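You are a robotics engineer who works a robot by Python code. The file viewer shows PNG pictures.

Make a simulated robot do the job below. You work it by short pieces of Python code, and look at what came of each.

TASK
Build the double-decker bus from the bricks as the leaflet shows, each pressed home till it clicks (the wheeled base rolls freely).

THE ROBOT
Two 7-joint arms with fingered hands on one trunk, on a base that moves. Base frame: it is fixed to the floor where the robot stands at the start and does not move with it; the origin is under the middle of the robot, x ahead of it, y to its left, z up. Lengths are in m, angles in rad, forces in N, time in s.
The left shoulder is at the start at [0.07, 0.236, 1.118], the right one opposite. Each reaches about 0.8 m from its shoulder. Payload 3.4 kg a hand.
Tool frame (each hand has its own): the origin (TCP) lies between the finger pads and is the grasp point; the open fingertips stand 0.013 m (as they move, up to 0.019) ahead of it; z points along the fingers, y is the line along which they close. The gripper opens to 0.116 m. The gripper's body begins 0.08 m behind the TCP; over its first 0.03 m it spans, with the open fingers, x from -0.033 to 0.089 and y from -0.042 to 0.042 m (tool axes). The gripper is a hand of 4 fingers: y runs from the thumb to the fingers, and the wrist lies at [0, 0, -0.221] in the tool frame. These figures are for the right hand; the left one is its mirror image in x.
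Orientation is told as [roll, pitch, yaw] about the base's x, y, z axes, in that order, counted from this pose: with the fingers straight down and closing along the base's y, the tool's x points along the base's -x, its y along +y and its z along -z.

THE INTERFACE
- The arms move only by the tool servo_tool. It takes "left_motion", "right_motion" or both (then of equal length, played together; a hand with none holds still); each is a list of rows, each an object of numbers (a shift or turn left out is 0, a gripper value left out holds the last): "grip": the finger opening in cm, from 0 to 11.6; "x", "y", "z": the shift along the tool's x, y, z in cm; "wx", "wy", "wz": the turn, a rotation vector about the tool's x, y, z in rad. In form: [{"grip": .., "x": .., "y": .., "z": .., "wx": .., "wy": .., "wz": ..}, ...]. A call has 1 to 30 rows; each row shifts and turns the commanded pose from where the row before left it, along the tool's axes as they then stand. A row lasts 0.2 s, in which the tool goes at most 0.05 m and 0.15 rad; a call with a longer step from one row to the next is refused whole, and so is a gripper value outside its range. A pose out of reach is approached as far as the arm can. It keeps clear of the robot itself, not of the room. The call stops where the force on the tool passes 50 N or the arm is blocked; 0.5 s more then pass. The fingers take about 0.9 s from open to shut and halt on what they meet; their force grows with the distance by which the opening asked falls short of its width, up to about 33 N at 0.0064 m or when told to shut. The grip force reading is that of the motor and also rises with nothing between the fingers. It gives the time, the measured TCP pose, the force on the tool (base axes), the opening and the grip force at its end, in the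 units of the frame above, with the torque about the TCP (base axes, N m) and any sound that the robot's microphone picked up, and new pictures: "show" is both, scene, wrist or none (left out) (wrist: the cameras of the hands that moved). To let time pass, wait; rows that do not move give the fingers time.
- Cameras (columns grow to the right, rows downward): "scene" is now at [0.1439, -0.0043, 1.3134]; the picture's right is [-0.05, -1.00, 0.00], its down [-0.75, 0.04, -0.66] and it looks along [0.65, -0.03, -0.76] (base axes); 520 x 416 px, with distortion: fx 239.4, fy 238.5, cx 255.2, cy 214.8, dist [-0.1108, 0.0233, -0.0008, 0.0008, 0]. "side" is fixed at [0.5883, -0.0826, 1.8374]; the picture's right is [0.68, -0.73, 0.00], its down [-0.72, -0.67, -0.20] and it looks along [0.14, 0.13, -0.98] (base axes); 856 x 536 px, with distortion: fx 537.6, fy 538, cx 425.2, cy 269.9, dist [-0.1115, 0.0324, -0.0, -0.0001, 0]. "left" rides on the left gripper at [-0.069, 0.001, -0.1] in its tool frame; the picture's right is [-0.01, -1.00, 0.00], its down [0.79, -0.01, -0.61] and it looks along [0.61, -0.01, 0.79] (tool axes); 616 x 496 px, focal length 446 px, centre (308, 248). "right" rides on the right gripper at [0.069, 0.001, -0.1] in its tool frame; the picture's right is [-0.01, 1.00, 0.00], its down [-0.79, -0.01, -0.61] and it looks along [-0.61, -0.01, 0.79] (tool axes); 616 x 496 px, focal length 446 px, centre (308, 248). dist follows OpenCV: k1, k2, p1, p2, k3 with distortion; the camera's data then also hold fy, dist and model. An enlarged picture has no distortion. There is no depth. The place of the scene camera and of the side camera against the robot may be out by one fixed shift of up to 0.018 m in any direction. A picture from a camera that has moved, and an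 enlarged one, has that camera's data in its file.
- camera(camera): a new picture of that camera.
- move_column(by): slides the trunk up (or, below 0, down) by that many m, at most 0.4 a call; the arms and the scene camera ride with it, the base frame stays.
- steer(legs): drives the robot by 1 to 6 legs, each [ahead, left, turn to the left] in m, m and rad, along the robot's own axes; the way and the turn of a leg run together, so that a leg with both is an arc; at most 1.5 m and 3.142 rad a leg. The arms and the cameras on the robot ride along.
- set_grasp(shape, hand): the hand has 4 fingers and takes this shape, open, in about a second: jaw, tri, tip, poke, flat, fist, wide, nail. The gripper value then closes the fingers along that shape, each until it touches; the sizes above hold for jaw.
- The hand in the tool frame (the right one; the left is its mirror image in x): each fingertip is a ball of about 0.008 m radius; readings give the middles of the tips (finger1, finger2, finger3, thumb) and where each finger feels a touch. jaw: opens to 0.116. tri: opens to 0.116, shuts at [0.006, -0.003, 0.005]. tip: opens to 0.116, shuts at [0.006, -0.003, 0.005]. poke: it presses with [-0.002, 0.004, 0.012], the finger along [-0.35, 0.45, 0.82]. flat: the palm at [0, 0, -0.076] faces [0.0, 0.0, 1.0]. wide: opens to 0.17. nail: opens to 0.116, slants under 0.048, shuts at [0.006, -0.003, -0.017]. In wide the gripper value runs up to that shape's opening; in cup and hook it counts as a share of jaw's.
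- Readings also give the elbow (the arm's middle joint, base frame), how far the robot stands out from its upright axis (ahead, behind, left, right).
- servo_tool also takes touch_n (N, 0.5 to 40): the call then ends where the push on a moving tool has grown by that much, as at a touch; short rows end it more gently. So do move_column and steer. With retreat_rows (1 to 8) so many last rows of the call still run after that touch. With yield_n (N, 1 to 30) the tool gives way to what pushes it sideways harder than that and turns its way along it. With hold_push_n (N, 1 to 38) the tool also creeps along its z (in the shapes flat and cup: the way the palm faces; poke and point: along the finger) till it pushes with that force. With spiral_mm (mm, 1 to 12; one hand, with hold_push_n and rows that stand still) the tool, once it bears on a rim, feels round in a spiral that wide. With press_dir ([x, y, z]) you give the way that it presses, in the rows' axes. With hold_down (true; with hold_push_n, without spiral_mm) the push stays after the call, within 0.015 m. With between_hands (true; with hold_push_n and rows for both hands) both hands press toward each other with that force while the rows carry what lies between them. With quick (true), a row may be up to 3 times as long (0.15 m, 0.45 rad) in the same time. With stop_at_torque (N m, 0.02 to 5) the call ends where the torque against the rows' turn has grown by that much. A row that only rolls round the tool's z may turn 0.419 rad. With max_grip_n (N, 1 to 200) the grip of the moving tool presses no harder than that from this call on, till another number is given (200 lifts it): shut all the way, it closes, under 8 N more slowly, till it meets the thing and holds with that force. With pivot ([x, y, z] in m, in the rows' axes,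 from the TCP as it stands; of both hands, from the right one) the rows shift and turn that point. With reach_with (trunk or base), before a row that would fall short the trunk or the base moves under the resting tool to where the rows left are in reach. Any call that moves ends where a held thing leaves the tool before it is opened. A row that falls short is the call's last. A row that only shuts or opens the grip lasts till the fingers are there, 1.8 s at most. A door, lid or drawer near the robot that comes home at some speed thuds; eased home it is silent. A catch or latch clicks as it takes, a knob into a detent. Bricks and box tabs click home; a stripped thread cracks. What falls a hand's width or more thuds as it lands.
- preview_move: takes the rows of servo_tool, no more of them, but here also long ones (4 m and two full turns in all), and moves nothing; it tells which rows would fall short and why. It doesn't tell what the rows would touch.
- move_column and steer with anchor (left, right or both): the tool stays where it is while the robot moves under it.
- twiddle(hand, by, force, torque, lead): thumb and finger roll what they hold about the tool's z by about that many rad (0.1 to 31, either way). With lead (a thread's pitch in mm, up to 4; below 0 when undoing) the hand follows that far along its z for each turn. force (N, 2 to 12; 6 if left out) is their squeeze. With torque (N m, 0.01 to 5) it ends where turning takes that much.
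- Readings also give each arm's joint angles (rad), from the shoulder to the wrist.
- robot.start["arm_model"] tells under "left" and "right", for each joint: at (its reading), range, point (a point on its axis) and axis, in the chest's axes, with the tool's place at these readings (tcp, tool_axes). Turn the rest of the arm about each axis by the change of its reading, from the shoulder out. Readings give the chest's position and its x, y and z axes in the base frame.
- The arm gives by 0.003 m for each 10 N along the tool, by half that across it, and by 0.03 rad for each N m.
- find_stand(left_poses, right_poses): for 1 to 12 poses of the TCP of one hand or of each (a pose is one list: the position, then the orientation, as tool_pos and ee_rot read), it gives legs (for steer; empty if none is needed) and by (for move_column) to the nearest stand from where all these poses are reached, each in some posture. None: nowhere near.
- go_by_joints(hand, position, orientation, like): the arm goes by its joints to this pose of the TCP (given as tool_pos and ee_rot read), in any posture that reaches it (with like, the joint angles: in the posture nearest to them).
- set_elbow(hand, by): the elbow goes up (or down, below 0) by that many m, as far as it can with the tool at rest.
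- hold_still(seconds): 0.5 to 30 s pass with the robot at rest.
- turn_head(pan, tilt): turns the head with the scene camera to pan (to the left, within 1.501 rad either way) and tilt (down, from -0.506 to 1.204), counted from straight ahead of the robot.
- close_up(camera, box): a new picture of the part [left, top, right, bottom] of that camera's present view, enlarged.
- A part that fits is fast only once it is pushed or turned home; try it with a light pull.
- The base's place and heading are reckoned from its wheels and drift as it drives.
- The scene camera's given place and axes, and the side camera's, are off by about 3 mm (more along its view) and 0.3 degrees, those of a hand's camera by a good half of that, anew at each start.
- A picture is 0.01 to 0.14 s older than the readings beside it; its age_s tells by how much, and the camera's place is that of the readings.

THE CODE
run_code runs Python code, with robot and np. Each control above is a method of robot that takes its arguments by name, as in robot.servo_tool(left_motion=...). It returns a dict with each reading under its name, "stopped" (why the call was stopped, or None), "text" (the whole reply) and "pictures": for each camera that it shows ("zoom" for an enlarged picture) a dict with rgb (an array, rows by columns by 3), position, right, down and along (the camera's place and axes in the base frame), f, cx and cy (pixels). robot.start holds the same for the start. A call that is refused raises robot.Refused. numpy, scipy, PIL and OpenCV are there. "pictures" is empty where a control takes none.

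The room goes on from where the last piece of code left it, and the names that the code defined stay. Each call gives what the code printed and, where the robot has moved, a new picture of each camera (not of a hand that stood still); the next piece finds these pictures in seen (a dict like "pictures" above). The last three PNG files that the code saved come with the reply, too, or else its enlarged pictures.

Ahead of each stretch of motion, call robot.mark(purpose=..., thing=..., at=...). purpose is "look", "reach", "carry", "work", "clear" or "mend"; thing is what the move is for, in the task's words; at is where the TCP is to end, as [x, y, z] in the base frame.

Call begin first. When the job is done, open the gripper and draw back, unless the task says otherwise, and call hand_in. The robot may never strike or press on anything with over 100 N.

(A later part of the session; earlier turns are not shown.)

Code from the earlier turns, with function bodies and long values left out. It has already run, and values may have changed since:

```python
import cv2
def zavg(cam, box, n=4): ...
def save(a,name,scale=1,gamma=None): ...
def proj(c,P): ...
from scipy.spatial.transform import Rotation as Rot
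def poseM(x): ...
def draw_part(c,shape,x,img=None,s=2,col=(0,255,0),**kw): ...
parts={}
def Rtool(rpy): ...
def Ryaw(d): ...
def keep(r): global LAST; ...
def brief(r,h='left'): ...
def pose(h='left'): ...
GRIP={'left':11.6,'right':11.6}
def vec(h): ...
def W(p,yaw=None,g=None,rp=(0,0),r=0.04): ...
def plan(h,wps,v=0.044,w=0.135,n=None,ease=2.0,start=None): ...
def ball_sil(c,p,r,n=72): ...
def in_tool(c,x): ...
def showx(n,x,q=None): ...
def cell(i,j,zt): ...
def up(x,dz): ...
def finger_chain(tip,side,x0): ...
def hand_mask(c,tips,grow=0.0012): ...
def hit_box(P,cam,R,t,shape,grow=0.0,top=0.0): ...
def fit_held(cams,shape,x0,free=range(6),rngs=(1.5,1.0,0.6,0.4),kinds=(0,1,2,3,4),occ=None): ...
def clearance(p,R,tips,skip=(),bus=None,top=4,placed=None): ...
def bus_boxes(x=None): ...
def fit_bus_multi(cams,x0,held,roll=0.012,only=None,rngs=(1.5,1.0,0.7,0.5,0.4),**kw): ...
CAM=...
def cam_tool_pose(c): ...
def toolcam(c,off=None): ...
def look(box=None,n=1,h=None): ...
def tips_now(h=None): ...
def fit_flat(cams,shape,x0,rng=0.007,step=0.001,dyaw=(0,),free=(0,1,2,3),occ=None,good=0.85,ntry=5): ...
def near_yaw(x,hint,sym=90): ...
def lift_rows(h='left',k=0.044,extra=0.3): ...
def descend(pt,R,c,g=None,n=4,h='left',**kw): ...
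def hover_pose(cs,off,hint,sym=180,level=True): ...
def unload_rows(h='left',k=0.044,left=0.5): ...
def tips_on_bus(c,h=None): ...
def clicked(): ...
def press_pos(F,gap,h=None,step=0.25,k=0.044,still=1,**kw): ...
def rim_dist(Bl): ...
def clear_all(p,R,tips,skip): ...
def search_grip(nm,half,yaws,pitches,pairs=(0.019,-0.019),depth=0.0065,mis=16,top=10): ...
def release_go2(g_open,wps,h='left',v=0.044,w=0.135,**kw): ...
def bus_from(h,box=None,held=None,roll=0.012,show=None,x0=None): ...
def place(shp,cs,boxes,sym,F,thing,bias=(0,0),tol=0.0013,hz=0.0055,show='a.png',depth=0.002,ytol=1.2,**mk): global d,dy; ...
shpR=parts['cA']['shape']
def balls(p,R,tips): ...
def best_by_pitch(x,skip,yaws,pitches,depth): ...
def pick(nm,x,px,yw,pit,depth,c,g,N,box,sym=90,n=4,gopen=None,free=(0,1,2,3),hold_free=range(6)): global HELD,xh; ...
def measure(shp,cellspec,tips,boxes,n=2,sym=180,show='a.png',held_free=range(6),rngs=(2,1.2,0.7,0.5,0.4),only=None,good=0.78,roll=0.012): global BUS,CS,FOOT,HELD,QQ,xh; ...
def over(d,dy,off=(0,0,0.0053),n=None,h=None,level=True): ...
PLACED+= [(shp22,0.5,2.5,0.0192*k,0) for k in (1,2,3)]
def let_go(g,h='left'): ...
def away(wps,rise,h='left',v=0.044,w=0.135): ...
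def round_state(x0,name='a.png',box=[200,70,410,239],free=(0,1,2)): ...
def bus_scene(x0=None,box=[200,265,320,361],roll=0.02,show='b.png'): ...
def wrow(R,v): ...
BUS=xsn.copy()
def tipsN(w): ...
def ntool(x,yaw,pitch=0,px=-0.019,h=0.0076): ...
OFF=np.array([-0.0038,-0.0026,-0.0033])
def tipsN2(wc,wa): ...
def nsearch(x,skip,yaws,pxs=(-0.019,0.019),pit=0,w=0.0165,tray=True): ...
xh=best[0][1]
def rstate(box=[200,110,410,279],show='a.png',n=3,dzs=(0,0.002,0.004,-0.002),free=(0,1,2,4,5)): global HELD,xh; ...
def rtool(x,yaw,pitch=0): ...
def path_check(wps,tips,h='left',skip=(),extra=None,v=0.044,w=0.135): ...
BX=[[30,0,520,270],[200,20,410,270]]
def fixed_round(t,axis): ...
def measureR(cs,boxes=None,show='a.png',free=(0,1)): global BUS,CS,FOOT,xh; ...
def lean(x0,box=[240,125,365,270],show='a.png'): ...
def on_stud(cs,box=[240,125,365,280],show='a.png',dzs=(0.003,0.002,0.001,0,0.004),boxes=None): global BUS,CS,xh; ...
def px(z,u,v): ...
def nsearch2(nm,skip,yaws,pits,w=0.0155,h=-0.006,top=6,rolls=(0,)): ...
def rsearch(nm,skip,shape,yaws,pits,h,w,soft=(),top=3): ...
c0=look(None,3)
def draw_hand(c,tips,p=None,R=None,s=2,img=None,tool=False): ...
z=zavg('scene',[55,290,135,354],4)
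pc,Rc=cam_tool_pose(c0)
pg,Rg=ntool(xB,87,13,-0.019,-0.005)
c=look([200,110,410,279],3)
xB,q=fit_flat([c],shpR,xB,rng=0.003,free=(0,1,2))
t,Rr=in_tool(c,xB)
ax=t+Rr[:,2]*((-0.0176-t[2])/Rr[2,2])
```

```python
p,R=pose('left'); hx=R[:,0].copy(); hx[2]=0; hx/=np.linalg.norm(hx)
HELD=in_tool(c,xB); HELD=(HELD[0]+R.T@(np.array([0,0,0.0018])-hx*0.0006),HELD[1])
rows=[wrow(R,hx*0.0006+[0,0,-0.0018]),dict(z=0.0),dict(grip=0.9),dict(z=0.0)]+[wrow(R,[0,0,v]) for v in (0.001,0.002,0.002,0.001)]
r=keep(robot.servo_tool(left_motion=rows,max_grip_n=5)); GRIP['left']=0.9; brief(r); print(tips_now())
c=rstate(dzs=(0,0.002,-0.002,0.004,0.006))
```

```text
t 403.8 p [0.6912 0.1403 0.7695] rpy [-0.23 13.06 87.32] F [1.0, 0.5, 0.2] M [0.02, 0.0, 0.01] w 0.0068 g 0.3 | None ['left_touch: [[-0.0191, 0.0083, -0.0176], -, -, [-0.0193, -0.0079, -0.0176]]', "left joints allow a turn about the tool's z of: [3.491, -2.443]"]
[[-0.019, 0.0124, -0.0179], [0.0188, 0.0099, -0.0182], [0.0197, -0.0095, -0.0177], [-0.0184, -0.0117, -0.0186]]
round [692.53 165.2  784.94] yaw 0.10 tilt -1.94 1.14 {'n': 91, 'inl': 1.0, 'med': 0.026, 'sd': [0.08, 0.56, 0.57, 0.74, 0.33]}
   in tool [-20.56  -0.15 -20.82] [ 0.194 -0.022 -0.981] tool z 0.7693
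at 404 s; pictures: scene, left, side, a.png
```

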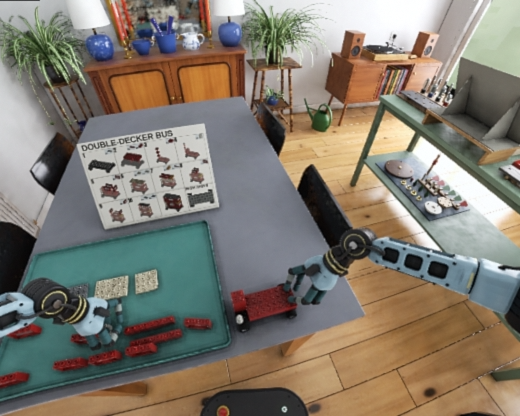

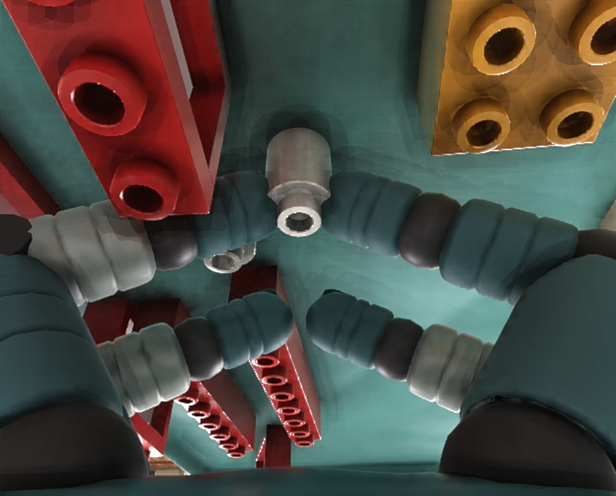

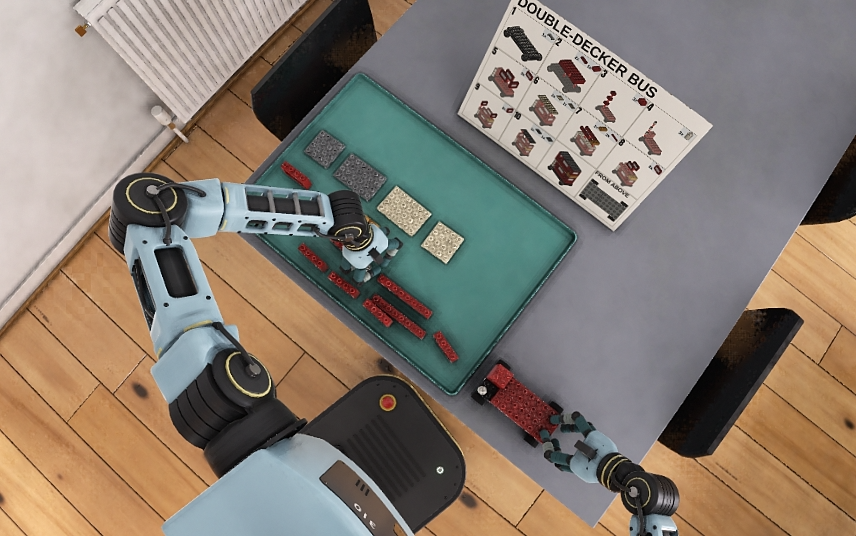

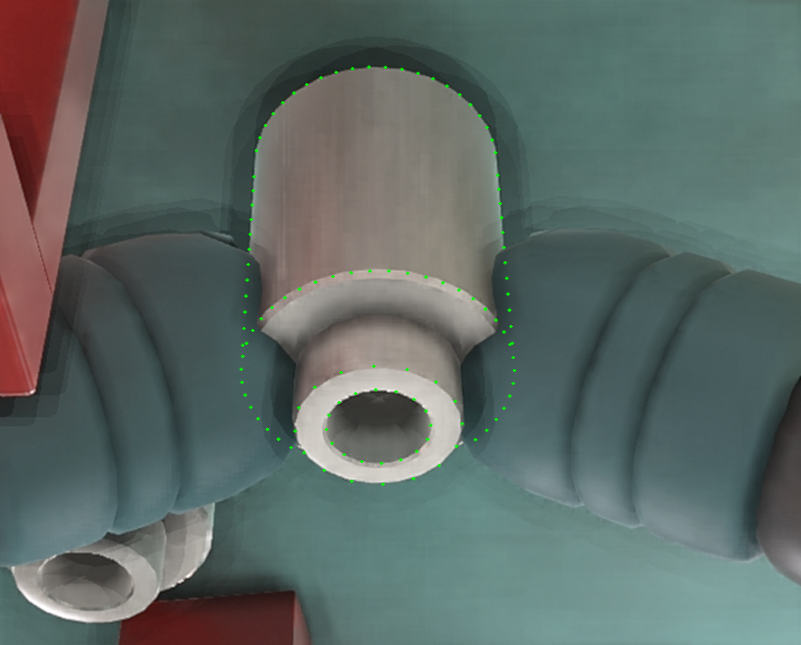

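```python
r=keep(robot.hold_still(seconds=4)); brief(r); print(tips_now())
c=rstate(dzs=(0,0.002,-0.002))
```

```text
t 407.8 p [0.6911 0.1404 0.7694] rpy [-0.23 13.06 87.32] F [-0.2, -0.3, 0.4] M [0.02, 0.0, 0.0] w 0.0074 g 0.6 | None ['left_mean force: [-0.12, -0.09, 0.03]']
[[-0.019, 0.0122, -0.0178], [0.0189, 0.0109, -0.0184], [0.0188, -0.0126, -0.0167], [-0.0191, -0.0116, -0.0173]]
round [692.15 165.22 784.19] yaw 0.10 tilt -2.31 -0.78 {'n': 89, 'inl': 1.0, 'med': 0.032, 'sd': [0.08, 0.55, 0.58, 0.7, 0.35]}
   in tool [-20.74   0.14 -20.09] [ 0.189  0.012 -0.982] tool z 0.7694
at 408 s; pictures: scene, side, a.png
```

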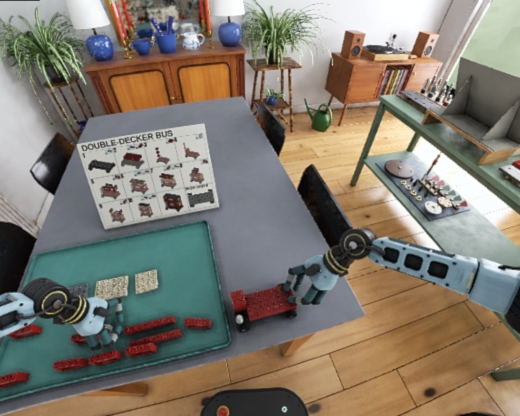

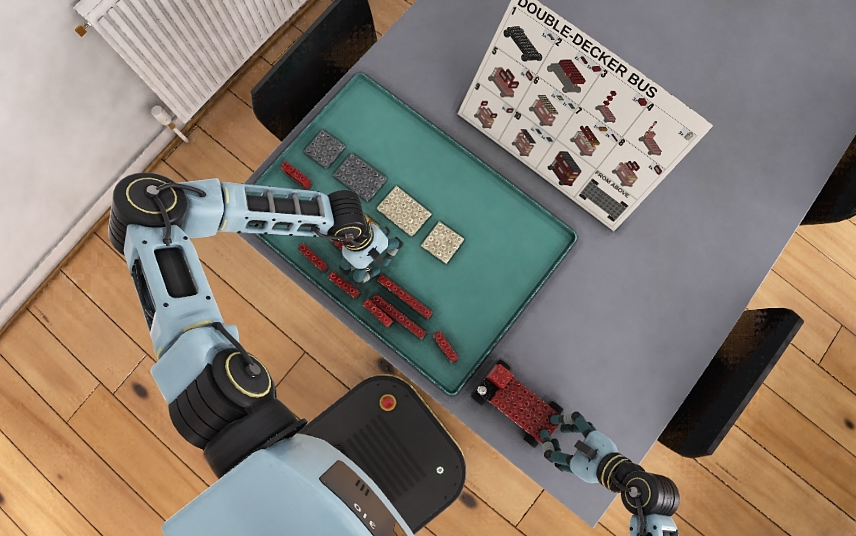

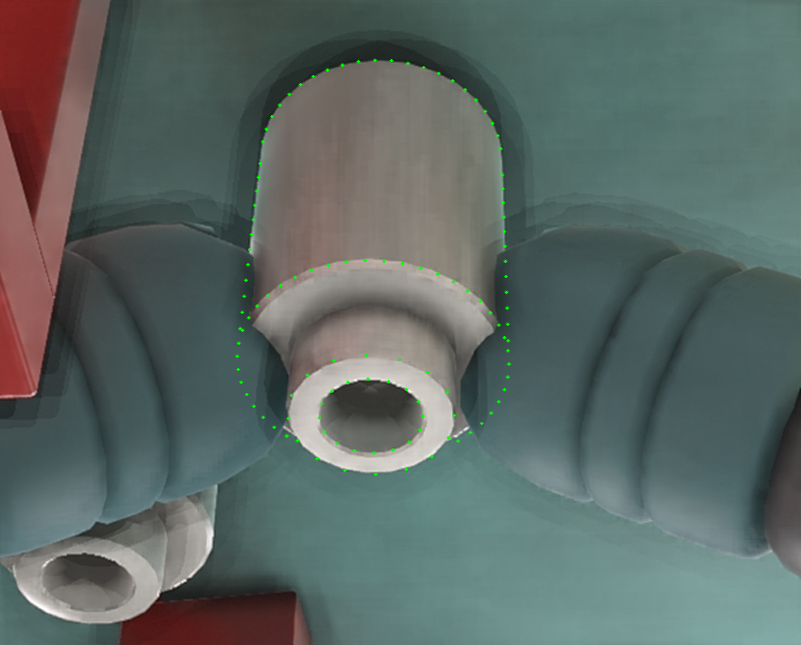

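```python
robot.mark(purpose='mend',thing='second white round brick, held too shallow',at=[0.6911,0.142,0.764])
p,R=pose('left')
r=keep(robot.servo_tool(left_motion=[wrow(R,[0,0,-0.0018]),dict(z=0.0),dict(grip=1.5)])); GRIP['left']=1.5; brief(r)
def axis_state(x0,show='a.png',box=[200,110,410,279]):
    c=look(box,3); c['mask']=hand_mask(c,tips_now(),0.0)
    x,q=fit_flat([c],shpR,x0,rng=0.003,free=(0,1,2)); showx('round',x,q); t,Rr=in_tool(c,x)
    ax=t+Rr[:,2]*((-0.0176-t[2])/Rr[2,2]); print('axis at tip level',(ax*1000).round(2),'depth',round((-0.0176-t[2])*1000,2))
    if show: save(draw_part(c,shpR,x,s=1.2),show)
    return x,c
xB,c=axis_state(np.r_[0.692,0.165,0.783,0,0,0],show='b.png')
pg,Rg=ntool(xB,87.3,13,-0.019,-0.0062); pc,Rc=cam_tool_pose(c); dp=pg-pc; print(dp*1000)
r=keep(robot.servo_tool(left_motion=[wrow(Rc,dp/2)]*2+[dict(z=0.0)])); brief(r)
xB,c=axis_state(xB)
```

```text
t 409.4 p [0.6895 0.1414 0.7697] rpy [-0.23 13.06 87.32] F [-0.4, 0.4, -0.2] M [0.0, 0.0, -0.03] w 0.014 g 0.1 | None ['left_mean force: [0.25, 0.25, 0.25]', "left joints allow a turn about the tool's z of: [3.491, -2.443]"]
round [691.1 165.1 783.8] yaw 0.00 tilt 0.00 0.00 {'n': 116, 'inl': 0.9, 'med': 0.07, 'sd': [0.07, 0.47, 0.47]}
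axis at tip level [-20.97   0.05 -17.6 ] depth 1.37
[-0.01615436  1.98432905 -5.07199088]
t 410.4 p [0.6898 0.1437 0.7649] rpy [-0.23 13.12 87.32] F [0.1, -0.8, 0.4] M [-0.01, 0.0, 0.01] w 0.014 g 0.0 | None ["left joints allow a turn about the tool's z of: [3.491, -2.443]"]
round [690.85 164.87 782.4 ] yaw 0.00 tilt 0.00 0.00 {'n': 109, 'inl': 0.88, 'med': 0.058, 'sd': [0.07, 0.36, 0.35]}
axis at tip level [-19.74  -0.14 -17.6 ] depth 5.07
at 410 s; pictures: scene, left, side, b.png, a.png
```

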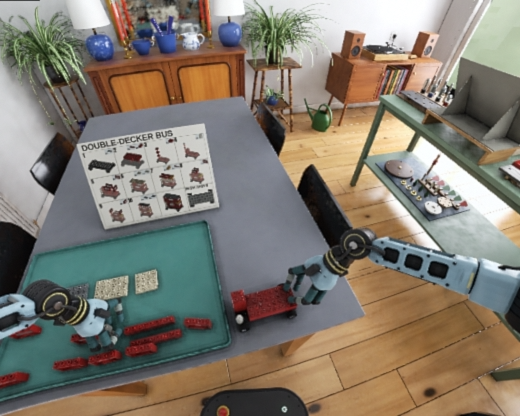

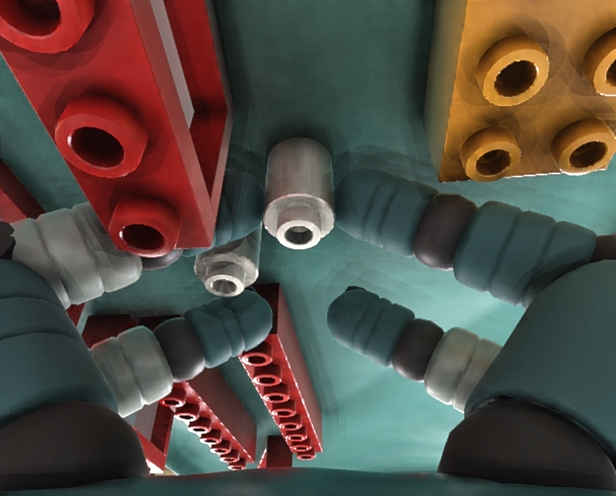

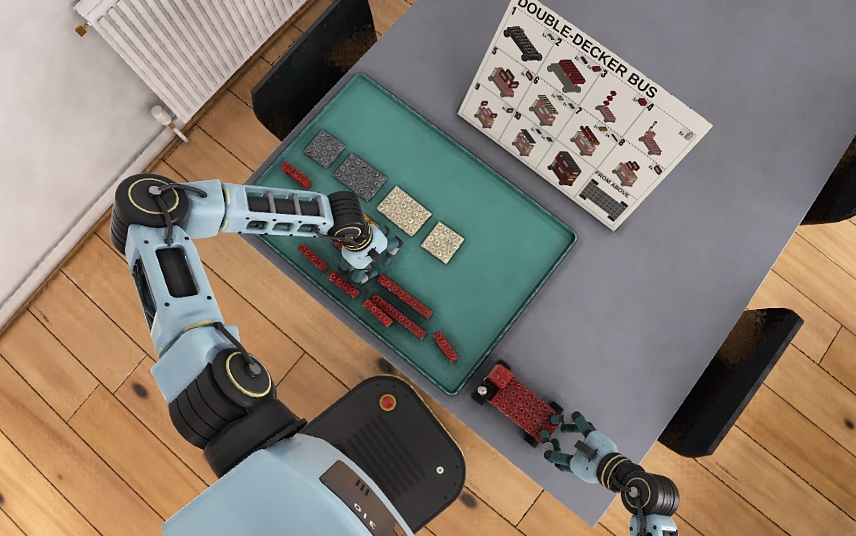

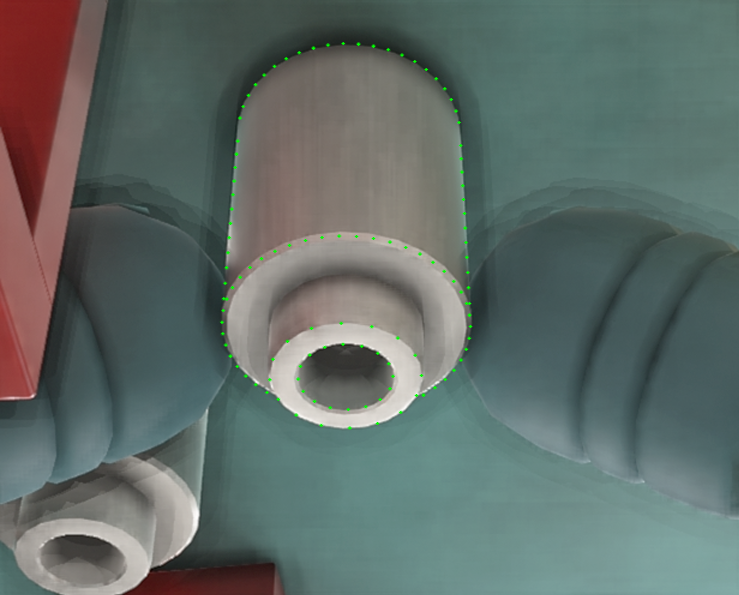

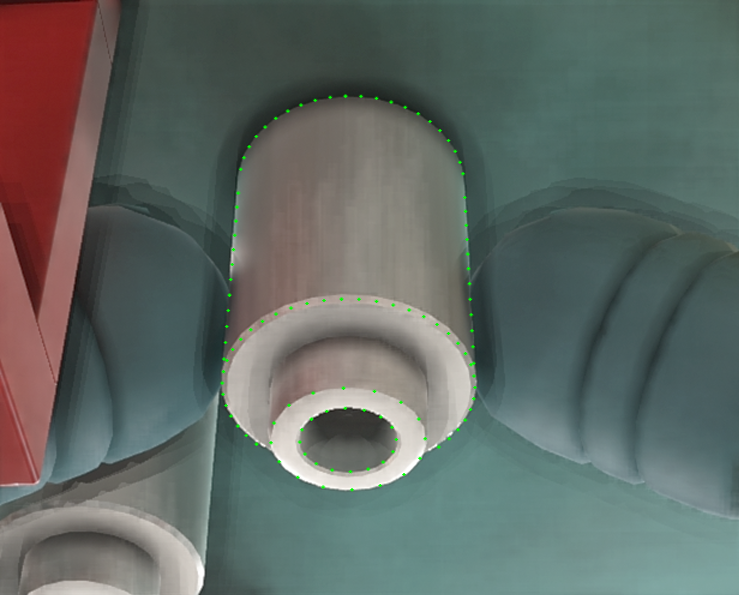

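```python
p,R=pose('left'); HELD=in_tool(c,xB)
rows=[dict(grip=0.85),dict(z=0.0)]+[wrow(R,[0,0,v]) for v in (0.001,0.002,0.003,0.002)]
r=keep(robot.servo_tool(left_motion=rows,max_grip_n=5)); GRIP['left']=0.85; brief(r); print(tips_now())
c=rstate(dzs=(0,0.002,-0.002,0.004,0.006))
```

```text
t 412.0 p [0.6884 0.1434 0.7722] rpy [-0.23 13.12 87.32] F [0.2, 0.1, -0.3] M [-0.01, -0.02, 0.01] w 0.0076 g 0.8 | None ['left_touch: [[-0.0194, 0.008, -0.0173], -, -, [-0.0196, -0.0082, -0.0185]]', "left joints allow a turn about the tool's z of: [3.491, -2.443]"]
[[-0.0194, 0.0121, -0.0174], [0.019, 0.0111, -0.0181], [0.0193, -0.0114, -0.0184], [-0.0196, -0.0116, -0.0169]]
round [690.96 166.72 790.98] yaw -0.02 tilt -0.81 0.35 {'n': 88, 'inl': 0.99, 'med': 0.037, 'sd': [0.08, 0.6, 0.59, 0.79, 0.36]}
   in tool [-19.97  -0.14 -23.4 ] [ 0.212 -0.009 -0.977] tool z 0.7727
at 412 s; pictures: scene, left, side, a.png
```

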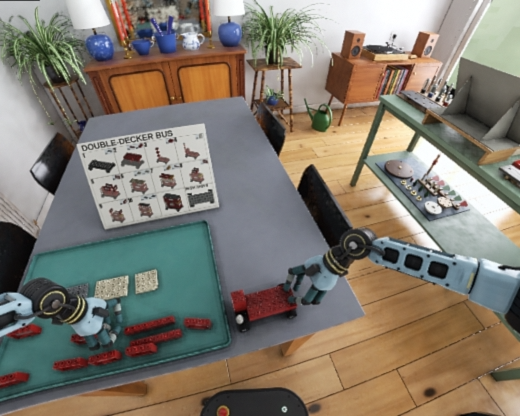

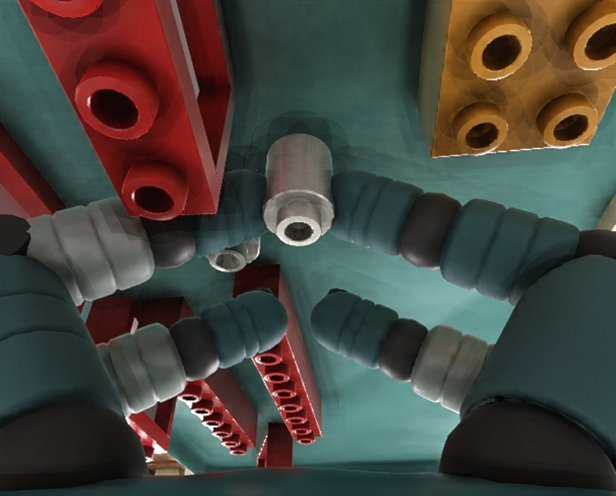

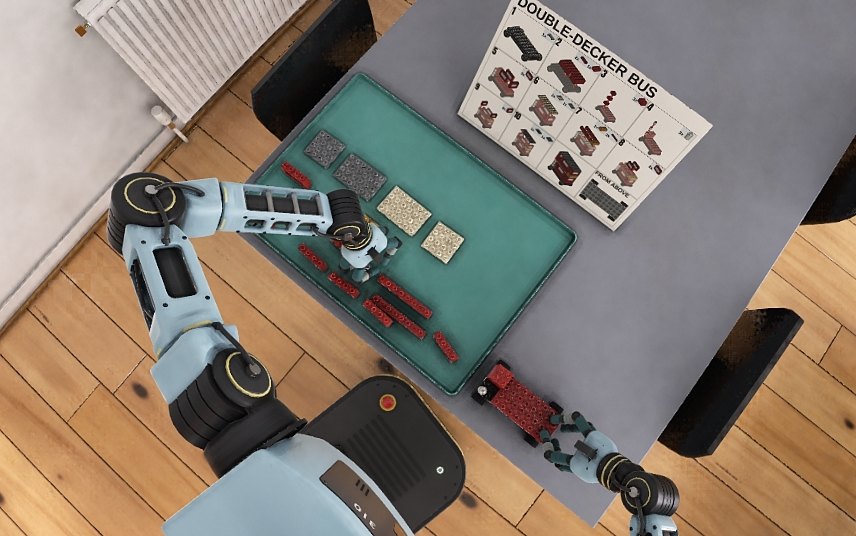

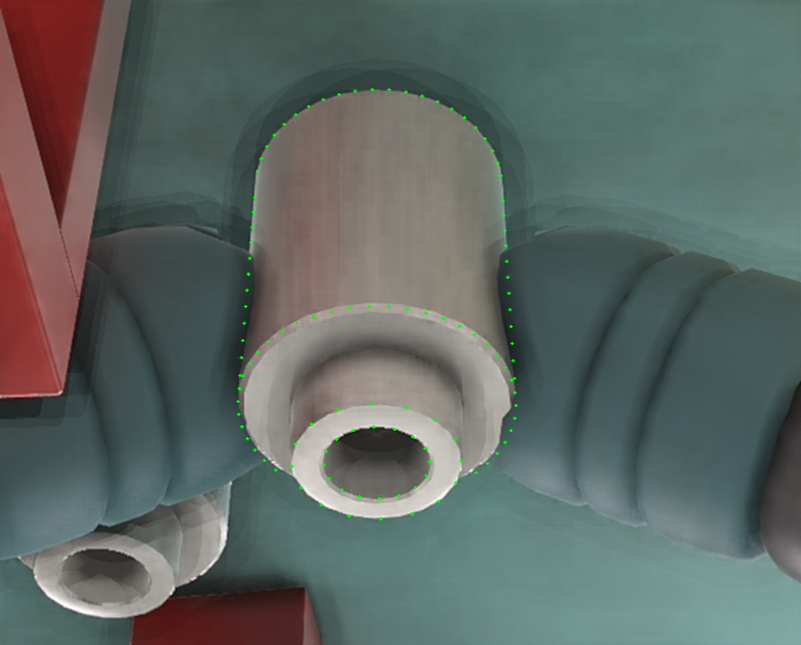

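```python
parts.pop('cB',None)
pitH=np.degrees(np.arcsin(HELD[1][0,2])); print(pitH)
def vis_frac(p,R,x):
    cam=p+R@CAM['left']['p']; a=np.linspace(0,2*np.pi,24,endpoint=False); out=[]
    for dz in (0,-0.0192):
        P=x[:3]+np.c_[0.0078*np.cos(a),0.0078*np.sin(a),0*a+dz]; m=np.zeros(len(P),bool)
        for s2,x2 in bus_boxes():
            if len(s2)==3: m|=hit_box(P,cam,*poseM(x2),(s2[0],s2[1],s2[2]),0.0005)
        out.append(round(1-m.mean(),2))
    return out
for yw in range(-44,10,4):
    x=cell(0,0,0.0384); p,R=rtool(x,yw,pitH); print(yw,clearance(p,R,tipsN(0.0155),top=2,placed=PLACED[:7]),vis_frac(p,R,x))
```

```text
12.247031045774635
-44 [(3.0, 'bus5', 0), (3.1, 'bus6', 0)] [np.float64(1.0), np.float64(0.79)]
-40 [(4.7, 'bus5', 0), (4.7, 'bus6', 0)] [np.float64(1.0), np.float64(0.62)]
-36 [(6.3, 'bus5', 0), (6.4, 'bus6', 0)] [np.float64(1.0), np.float64(0.54)]
-32 [(7.9, 'bus5', 0), (8.0, 'bus6', 0)] [np.float64(1.0), np.float64(0.42)]
-28 [(9.5, 'bus5', 0), (9.6, 'bus6', 0)] [np.float64(1.0), np.float64(0.33)]
-24 [(9.4, 'bus2', 3), (11.0, 'bus5', 0)] [np.float64(1.0), np.float64(0.25)]
-20 [(9.0, 'bus2', 3), (12.4, 'bus5', 0)] [np.float64(1.0), np.float64(0.08)]
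-16 [(8.1, 'bus2', 3), (13.7, 'bus5', 0)] [np.float64(0.88), np.float64(0.0)]
-12 [(7.3, 'bus2', 3), (15.0, 'bus5', 0)] [np.float64(0.83), np.float64(0.0)]
-8 [(6.7, 'bus2', 3), (16.2, 'bus5', 0)] [np.float64(0.79), np.float64(0.0)]
-4 [(6.2, 'bus2', 3), (17.2, 'bus5', 0)] [np.float64(0.75), np.float64(0.0)]
0 [(5.9, 'bus2', 3), (18.3, 'bus5', 0)] [np.float64(0.75), np.float64(0.0)]
4 [(5.7, 'bus2', 3), (16.6, 'bus5', 3)] [np.float64(0.75), np.float64(0.0)]
8 [(5.6, 'bus2', 3), (14.6, 'bus5', 3)] [np.float64(0.75), np.float64(0.0)]
at 412 s; pictures: none, as the robot has not moved
```

```python
csR=(0,0,0.0384,0)
pf,Rf=rtool(cell(*csR[:3]),-42,pitH); ux=Ryaw(-42)[:,0]
ph=pf+ux*0.005+[0,0,0.014]
wps=[W([0.70,0.115,0.835],72,rp=(0,pitH),r=0.025),W([0.705,-0.02,0.845],10,rp=(0,pitH),r=0.08),W(pf+ux*0.035+[0,0,0.035],-42,rp=(0,pitH),r=0.03),W(ph,-42,rp=(0,pitH))]
st=vec('left'); st[2]+=0.034; rows,X=plan('left',wps,start=st)
print(sorted((clearance(x[:3],Rtool(x[3:6]),tipsN(0.012),top=1)[0][:2],k) for k,x in enumerate(X))[:3])
robot.mark(purpose='carry',thing='second white round brick',at=list(map(float,pf)))
away(wps,0.034); print(tips_now())
c=rstate(show='b.png')
d=measureR(csR)
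```

```text
[((8.4, 'bus6'), 20), ((13.5, 'wC'), 0), ((17.0, 'bus6'), 19)]
t 417.4 p [ 0.6238 -0.1681  0.8251] rpy [ -0.23  12.38 -42.17] F [-0.3, -0.3, -0.2] M [0.03, 0.01, -0.04] w 0.0082 g 0.4 | None ['left_touch: [[-0.02, 0.0067, -0.0168], -, -, [-0.0202, -0.0078, -0.0178]]', "left joints allow a turn about the tool's z of: [2.269, -3.84]"]
   err mm [-0.4  -2.07  0.05] rows 24
[[-0.0194, 0.0121, -0.0174], [0.0191, 0.0124, -0.0173], [0.0193, -0.0114, -0.0184], [-0.0196, -0.0116, -0.0169]]
round [ 643.08 -185.01  844.15] yaw -129.41 tilt -0.90 1.19 {'n': 89, 'inl': 0.89, 'med': 0.049, 'sd': [0.48, 0.48, 0.68, 0.73, 0.64]}
   in tool [-20.54  -0.   -23.11] [ 0.21   0.019 -0.977] tool z 0.826
held [ 643.18 -185.02  844.15] yaw -129.41 tilt -0.90 1.19 {'n': 111, 'inl': 0.88, 'med': 0.062, 'sd': [0.08, 0.08]}
   shift [ 0.09 -0.01  0.  ]
bus  [ 675.37 -255.07  791.32] yaw -86.07 tilt 0.00 0.00 {'n': 534, 'inl': 0.87, 'med': 0.085, 'sd': [0.08, 0.06, 0.11, 0.08]}
FOOT off along/across/up [ 0.17 -3.73 14.43]
at 417 s; pictures: scene, left, side, b.png, a.png
```

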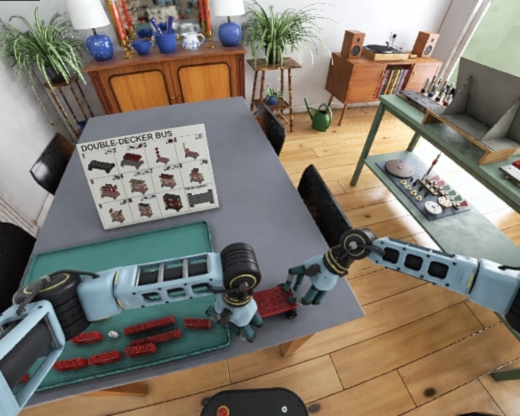

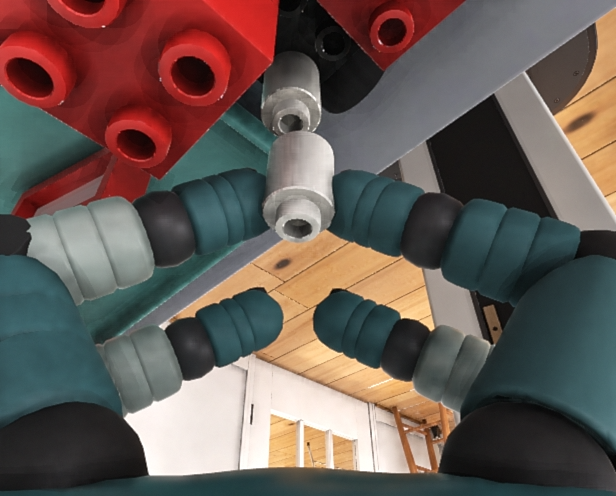

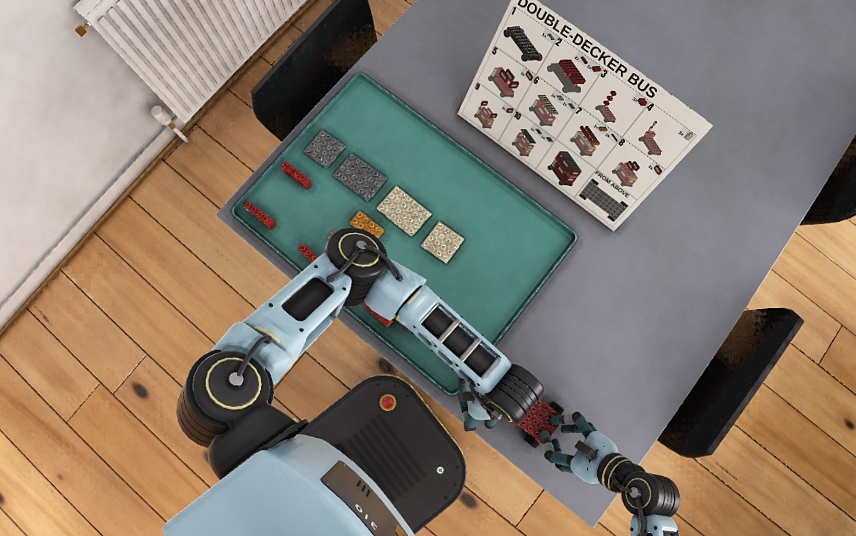

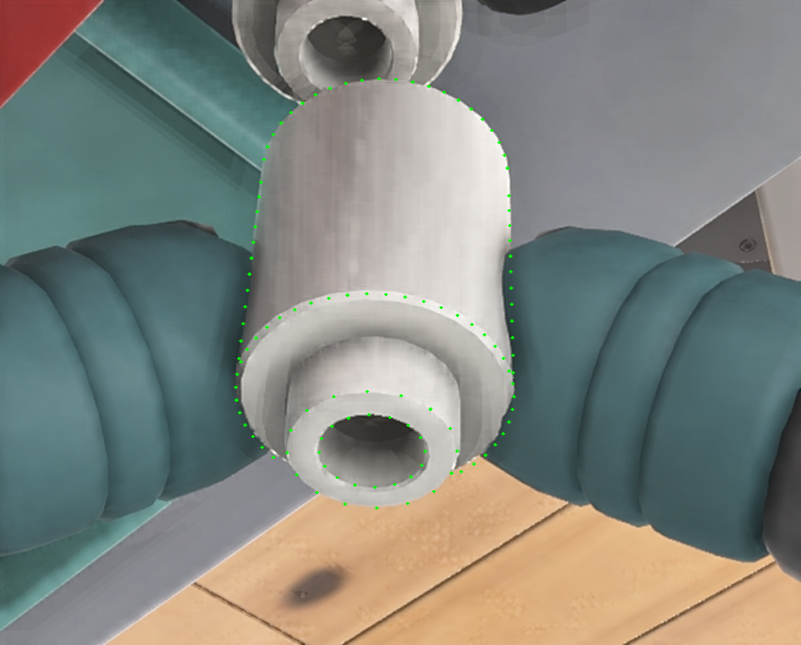

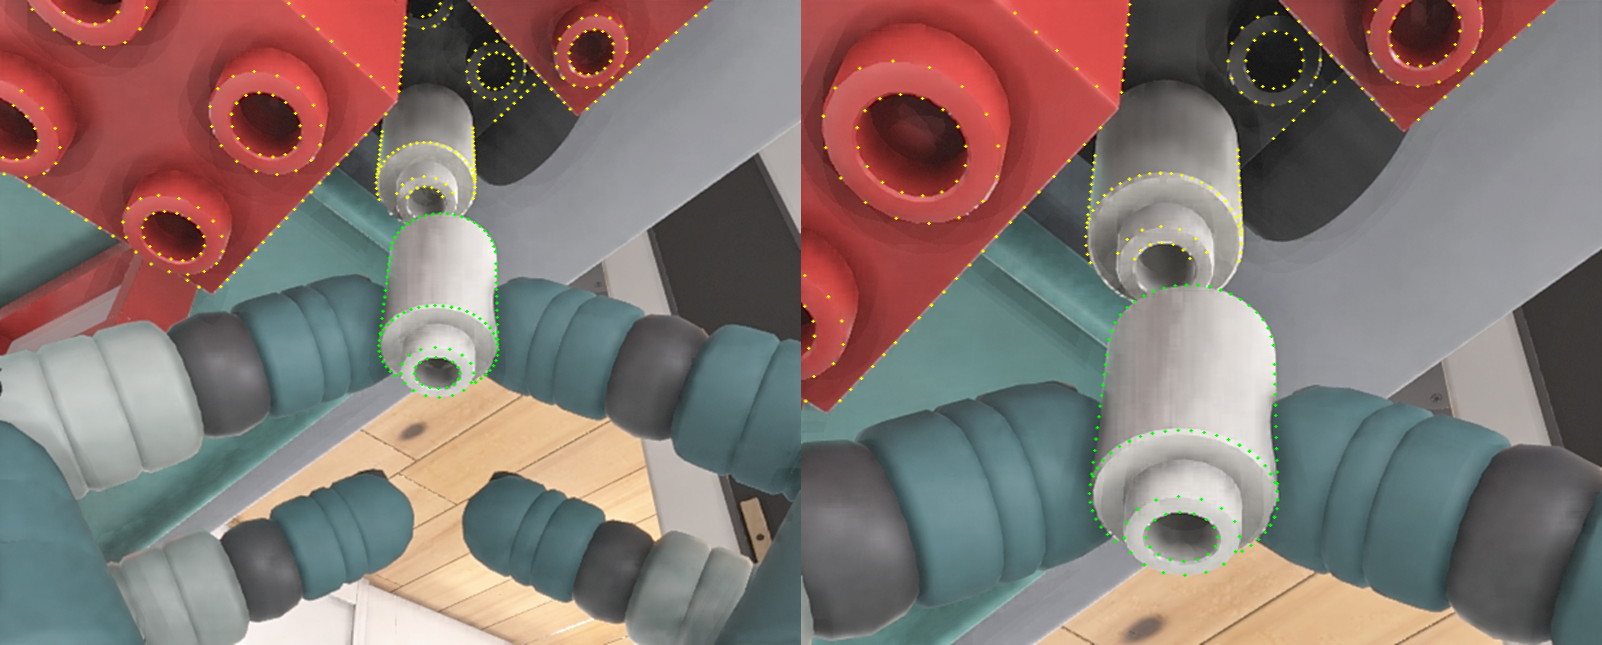

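```python
BIAS=np.array([-0.00035,-0.00035,0])
over(d,0.0,BIAS+[0,0,0.0056],level=True)
c=rstate(show=None,n=2)
d=measureR(csR)
```

```text
t 418.8 p [ 0.6291 -0.1659  0.816 ] rpy [  1.26  12.09 -41.83] F [-0.6, -0.1, -0.6] M [-0.01, 0.02, -0.01] w 0.0082 g 1.0 | None ['left_touch: [[-0.0203, 0.0066, -0.0175], -, -, [-0.0202, -0.0082, -0.0176]]', "left joints allow a turn about the tool's z of: [2.269, -4.014]"]
round [ 646.07 -183.61  835.23] yaw -129.37 tilt 0.45 0.30 {'n': 89, 'inl': 0.96, 'med': 0.052, 'sd': [0.44, 0.45, 0.64, 0.68, 0.61]}
   in tool [-20.81  -0.05 -23.47] [ 0.202  0.018 -0.979] tool z 0.8167
held [ 646.17 -183.61  835.23] yaw -129.37 tilt 0.45 0.30 {'n': 109, 'inl': 0.93, 'med': 0.065, 'sd': [0.08, 0.08]}
   shift [0.1  0.01 0.  ]
bus  [ 675.06 -253.78  791.32] yaw -86.05 tilt 0.00 0.00 {'n': 499, 'inl': 0.88, 'med': 0.065, 'sd': [0.07, 0.06, 0.09, 0.09]}
FOOT off along/across/up [-0.15 -0.08  5.51]
at 419 s; pictures: scene, left, side, a.png
```

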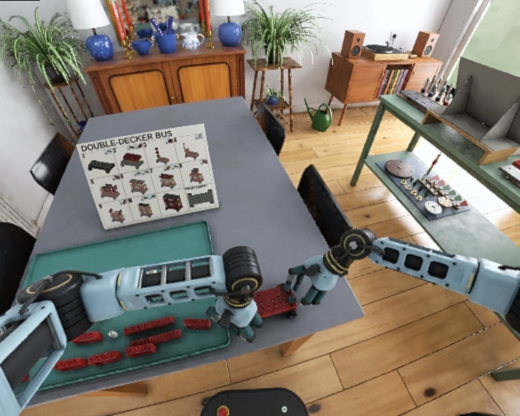

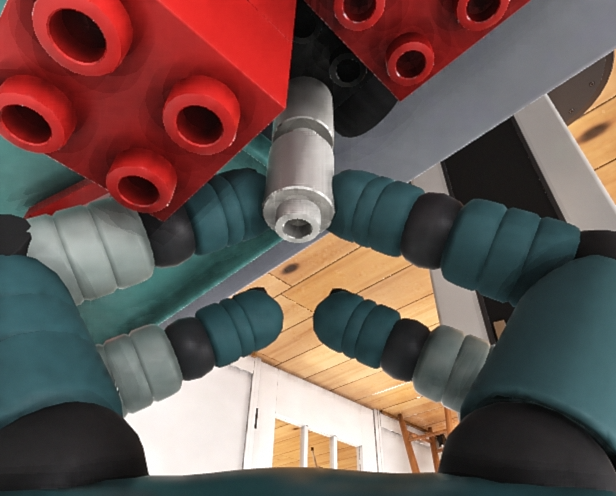

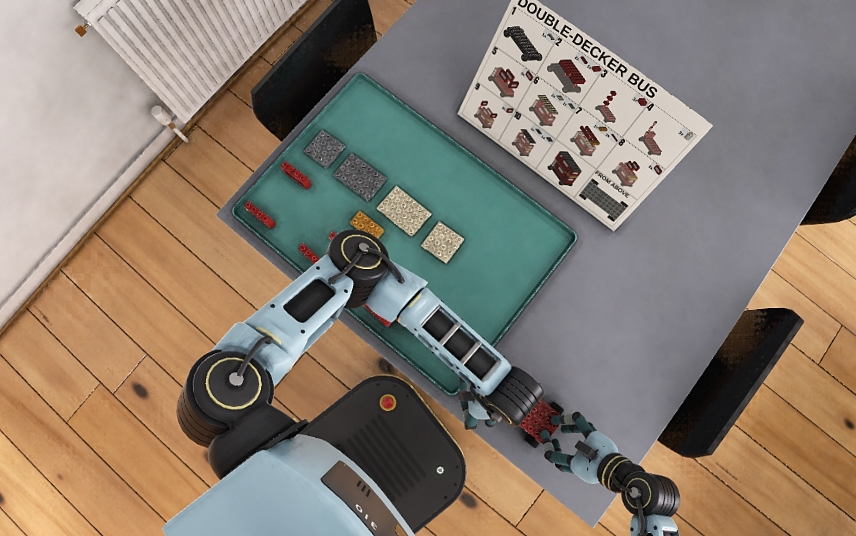

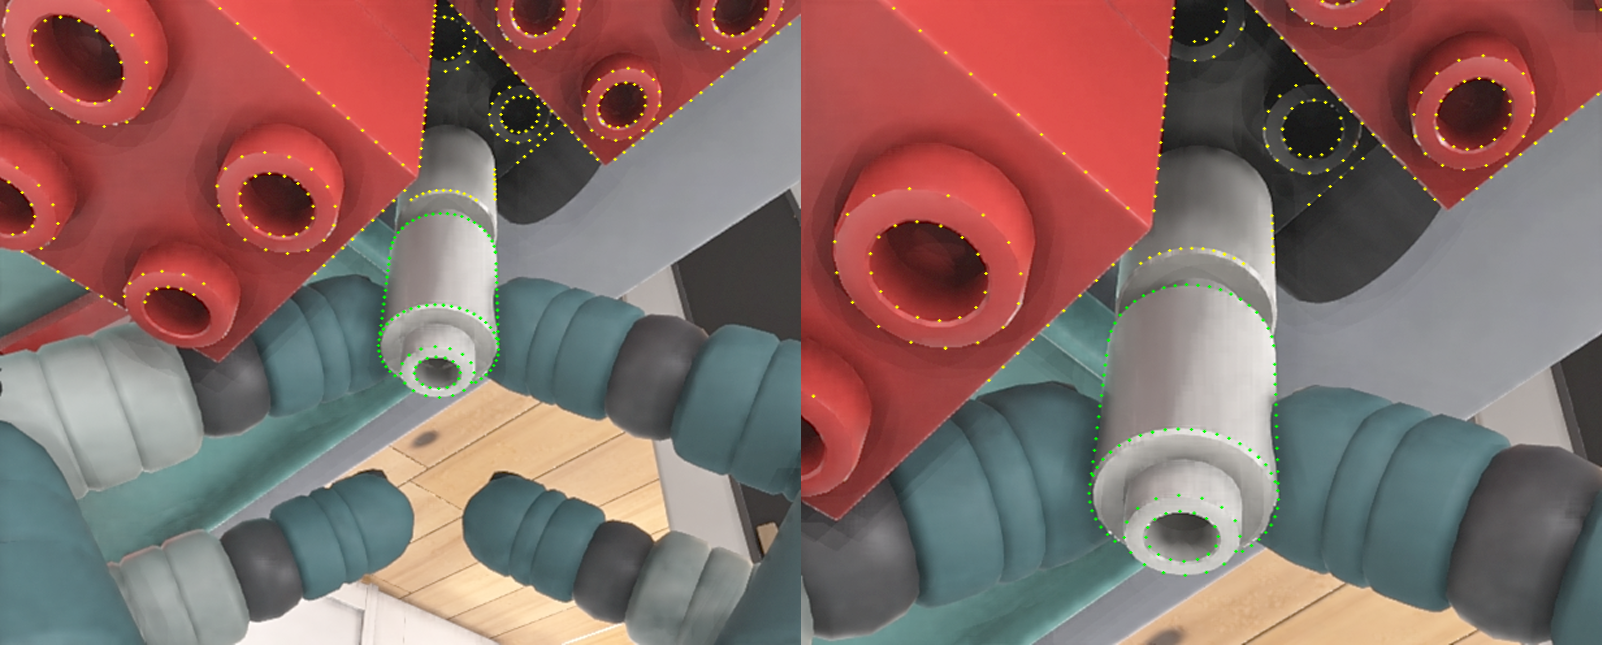

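```python
robot.mark(purpose='work',thing='press the second white round brick home',at=list(map(float,pose('left')[0]-[0,0,d[2]])))
p,R=pose('left')
rows=[wrow(R,[0,0,-(d[2]-0.0023)/3])]*3+[dict(z=0.0)]*2
r=keep(robot.servo_tool(left_motion=rows)); brief(r)
f,tp=on_stud(csR,box=[235,105,370,270])
```

```text
t 420.0 p [ 0.6283 -0.1661  0.814 ] rpy [  1.26  12.09 -41.83] F [0.0, 0.5, 0.5] M [0.01, -0.03, 0.0] w 0.0082 g 0.5 | None ['left_mean force: [-0.17, 0.16, 1.4]', 'left_touch: [[-0.0195, 0.0077, -0.0178], -, -, [-0.0199, -0.0068, -0.0179]]', "left joints allow a turn about the tool's z of: [2.269, -4.014]"]
bus  [ 674.98 -253.72  790.85] yaw -85.90 tilt 0.00 0.00 {'n': 467, 'inl': 0.9, 'med': 0.066, 'sd': [0.08, 0.06, 0.1, 0.09]}
round [ 646.04 -183.6   834.06] yaw -85.90 tilt 0.49 0.45 {'n': 70, 'inl': 0.81, 'med': 0.062, 'sd': [0.79, 0.78, 1.14, 1.04, 1.11]}
  in tool [-21.67  -0.41 -26.09] [ 0.199  0.019 -0.98 ]
  foot [-0.19  0.01  4.81] top [-0.01  0.15  4.81] | if foot centred: foot [-0.09  0.1   4.94] top [0.09 0.24 4.94]
at 420 s; pictures: scene, left, side, a.png
```

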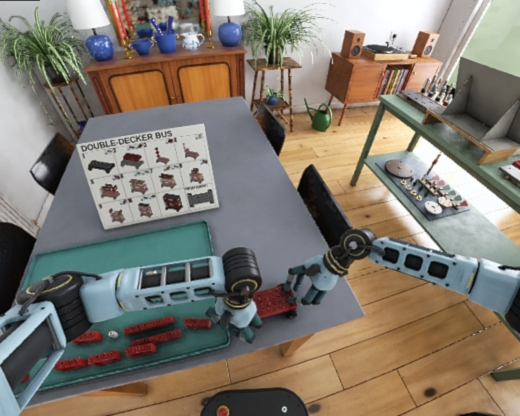

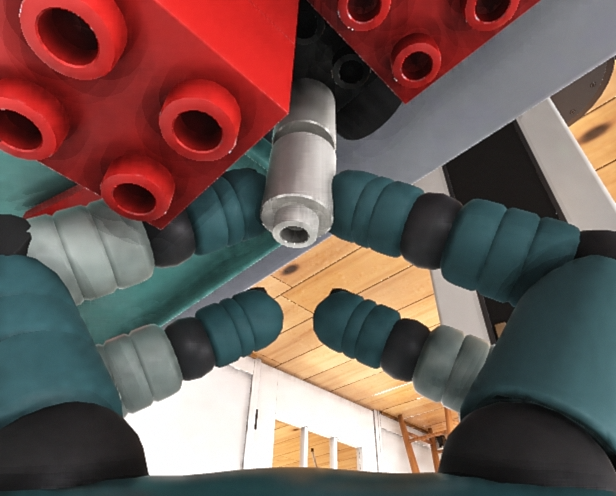

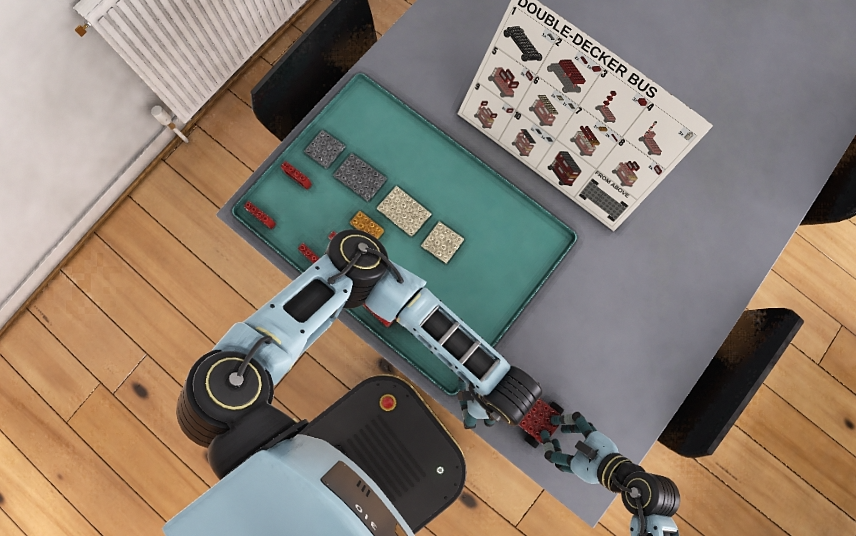

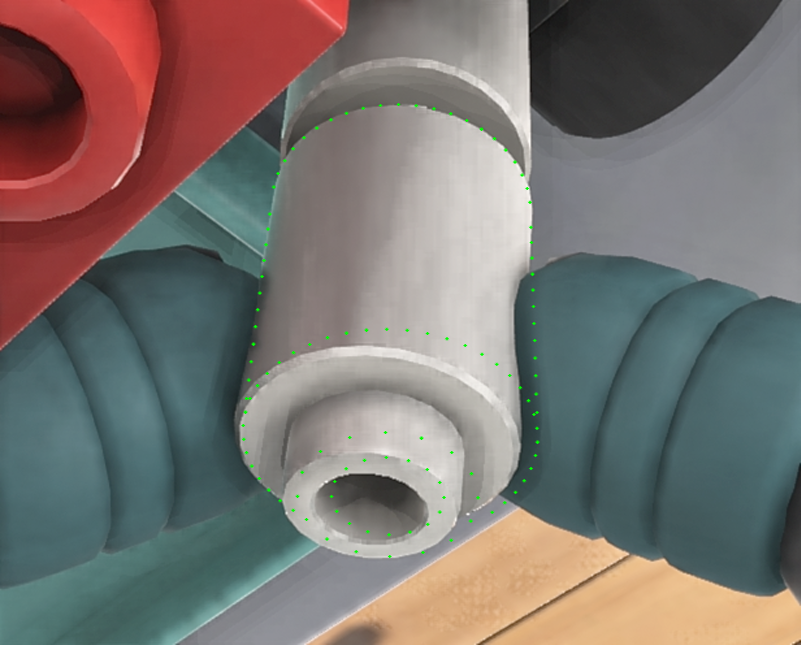

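```python
def on_stud(cs,box=[235,105,370,270],show='a.png',dzs=(0.0035,0.002,0.0),boxes=None,tilts=(0,4,-4,8,-8)):
    global BUS,CS,xh
    CS=[look(b,2) for b in (boxes or BX)]
    for c in CS: c['mask']=hand_mask(c,tips_now(),0.0003)
    BUS,q2=fit_bus_multi(CS,BUS,(shpR,up(cell(*cs[:3]),0.002)),rngs=(2,1.2,0.7,0.5,0.4),roll=0.004); showx('bus ',BUS,q2)
    c=look(box,4); c['mask']=hand_mask(c,tips_now(),-0.002); out=[]
    dp=c['position']-CS[0]['position']; c['position']=c['position']-dp; c['pos0']=c['pos0']-dp
    hx=cam_tool_pose(c)[1][:,0].copy(); hx[2]=0; hx/=np.linalg.norm(hx); hy=np.cross([0,0,1.],hx)
    for dz in dzs:
      for a in tilts:
        for b in (0,3,-3):
          rv=np.radians(hy*a+hx*b); x0=cell(*cs[:3]); ax=Rot.from_rotvec(rv).as_matrix()[:,2]; x0[:3]+=[0,0,dz-0.0192]+ax*0.0192; x0[4:6]=rv[:2]
          x,q=fit_held([c],shpR,x0,free=(0,1,2,4,5),rngs=(0.7,0.45,0.3,0.25),occ=bus_boxes()); out.append((q['inl']*q['n'],x,q))
    out.sort(key=lambda o:-o[0]); _,x,q=out[0]; xh=x; showx('round',x,q); t,Rr=in_tool(c,x); print('  in tool',(t*1000).round(2),Rr[:,2].round(3))
    if show: save(draw_part(c,shpR,x,s=1.3),show)
    R,t=poseM(x); F=t-R[:,2]*0.0192; Rb,tb=poseM(BUS); c0=cell(*cs[:3])[:3]; f=Rb.T@(F+[0,0,0.0192]-c0); tp=Rb.T@(t-c0)
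    v=Rb.T@(t-c['position']); v/=v[2]; s=-(f[:2]@v[:2])/(v[:2]@v[:2])
    print('  foot',(f*1000).round(2),'top',(tp*1000).round(2),'| if foot centred: foot',((f+s*v)*1000).round(2),'top',((tp+s*v)*1000).round(2))
    return f+s*v,tp+s*v
f,tp=on_stud(csR)
```

```text
bus  [ 674.98 -253.72  790.85] yaw -85.90 tilt 0.00 0.00 {'n': 467, 'inl': 0.9, 'med': 0.066, 'sd': [0.08, 0.06, 0.1, 0.09]}
round [ 644.82 -181.39  832.33] yaw -85.90 tilt -5.04 -1.40 {'n': 101, 'inl': 0.84, 'med': 0.051, 'sd': [0.49, 0.52, 0.7, 0.91, 0.75]}
  in tool [-19.7    0.38 -23.88] [ 0.284  0.069 -0.956]
  foot [-0.58 -0.57  3.17] top [-2.3  -0.92  3.09] | if foot centred: foot [ 0.03 -0.04  3.95] top [-1.68 -0.38  3.87]
at 420 s; pictures: a.png
```

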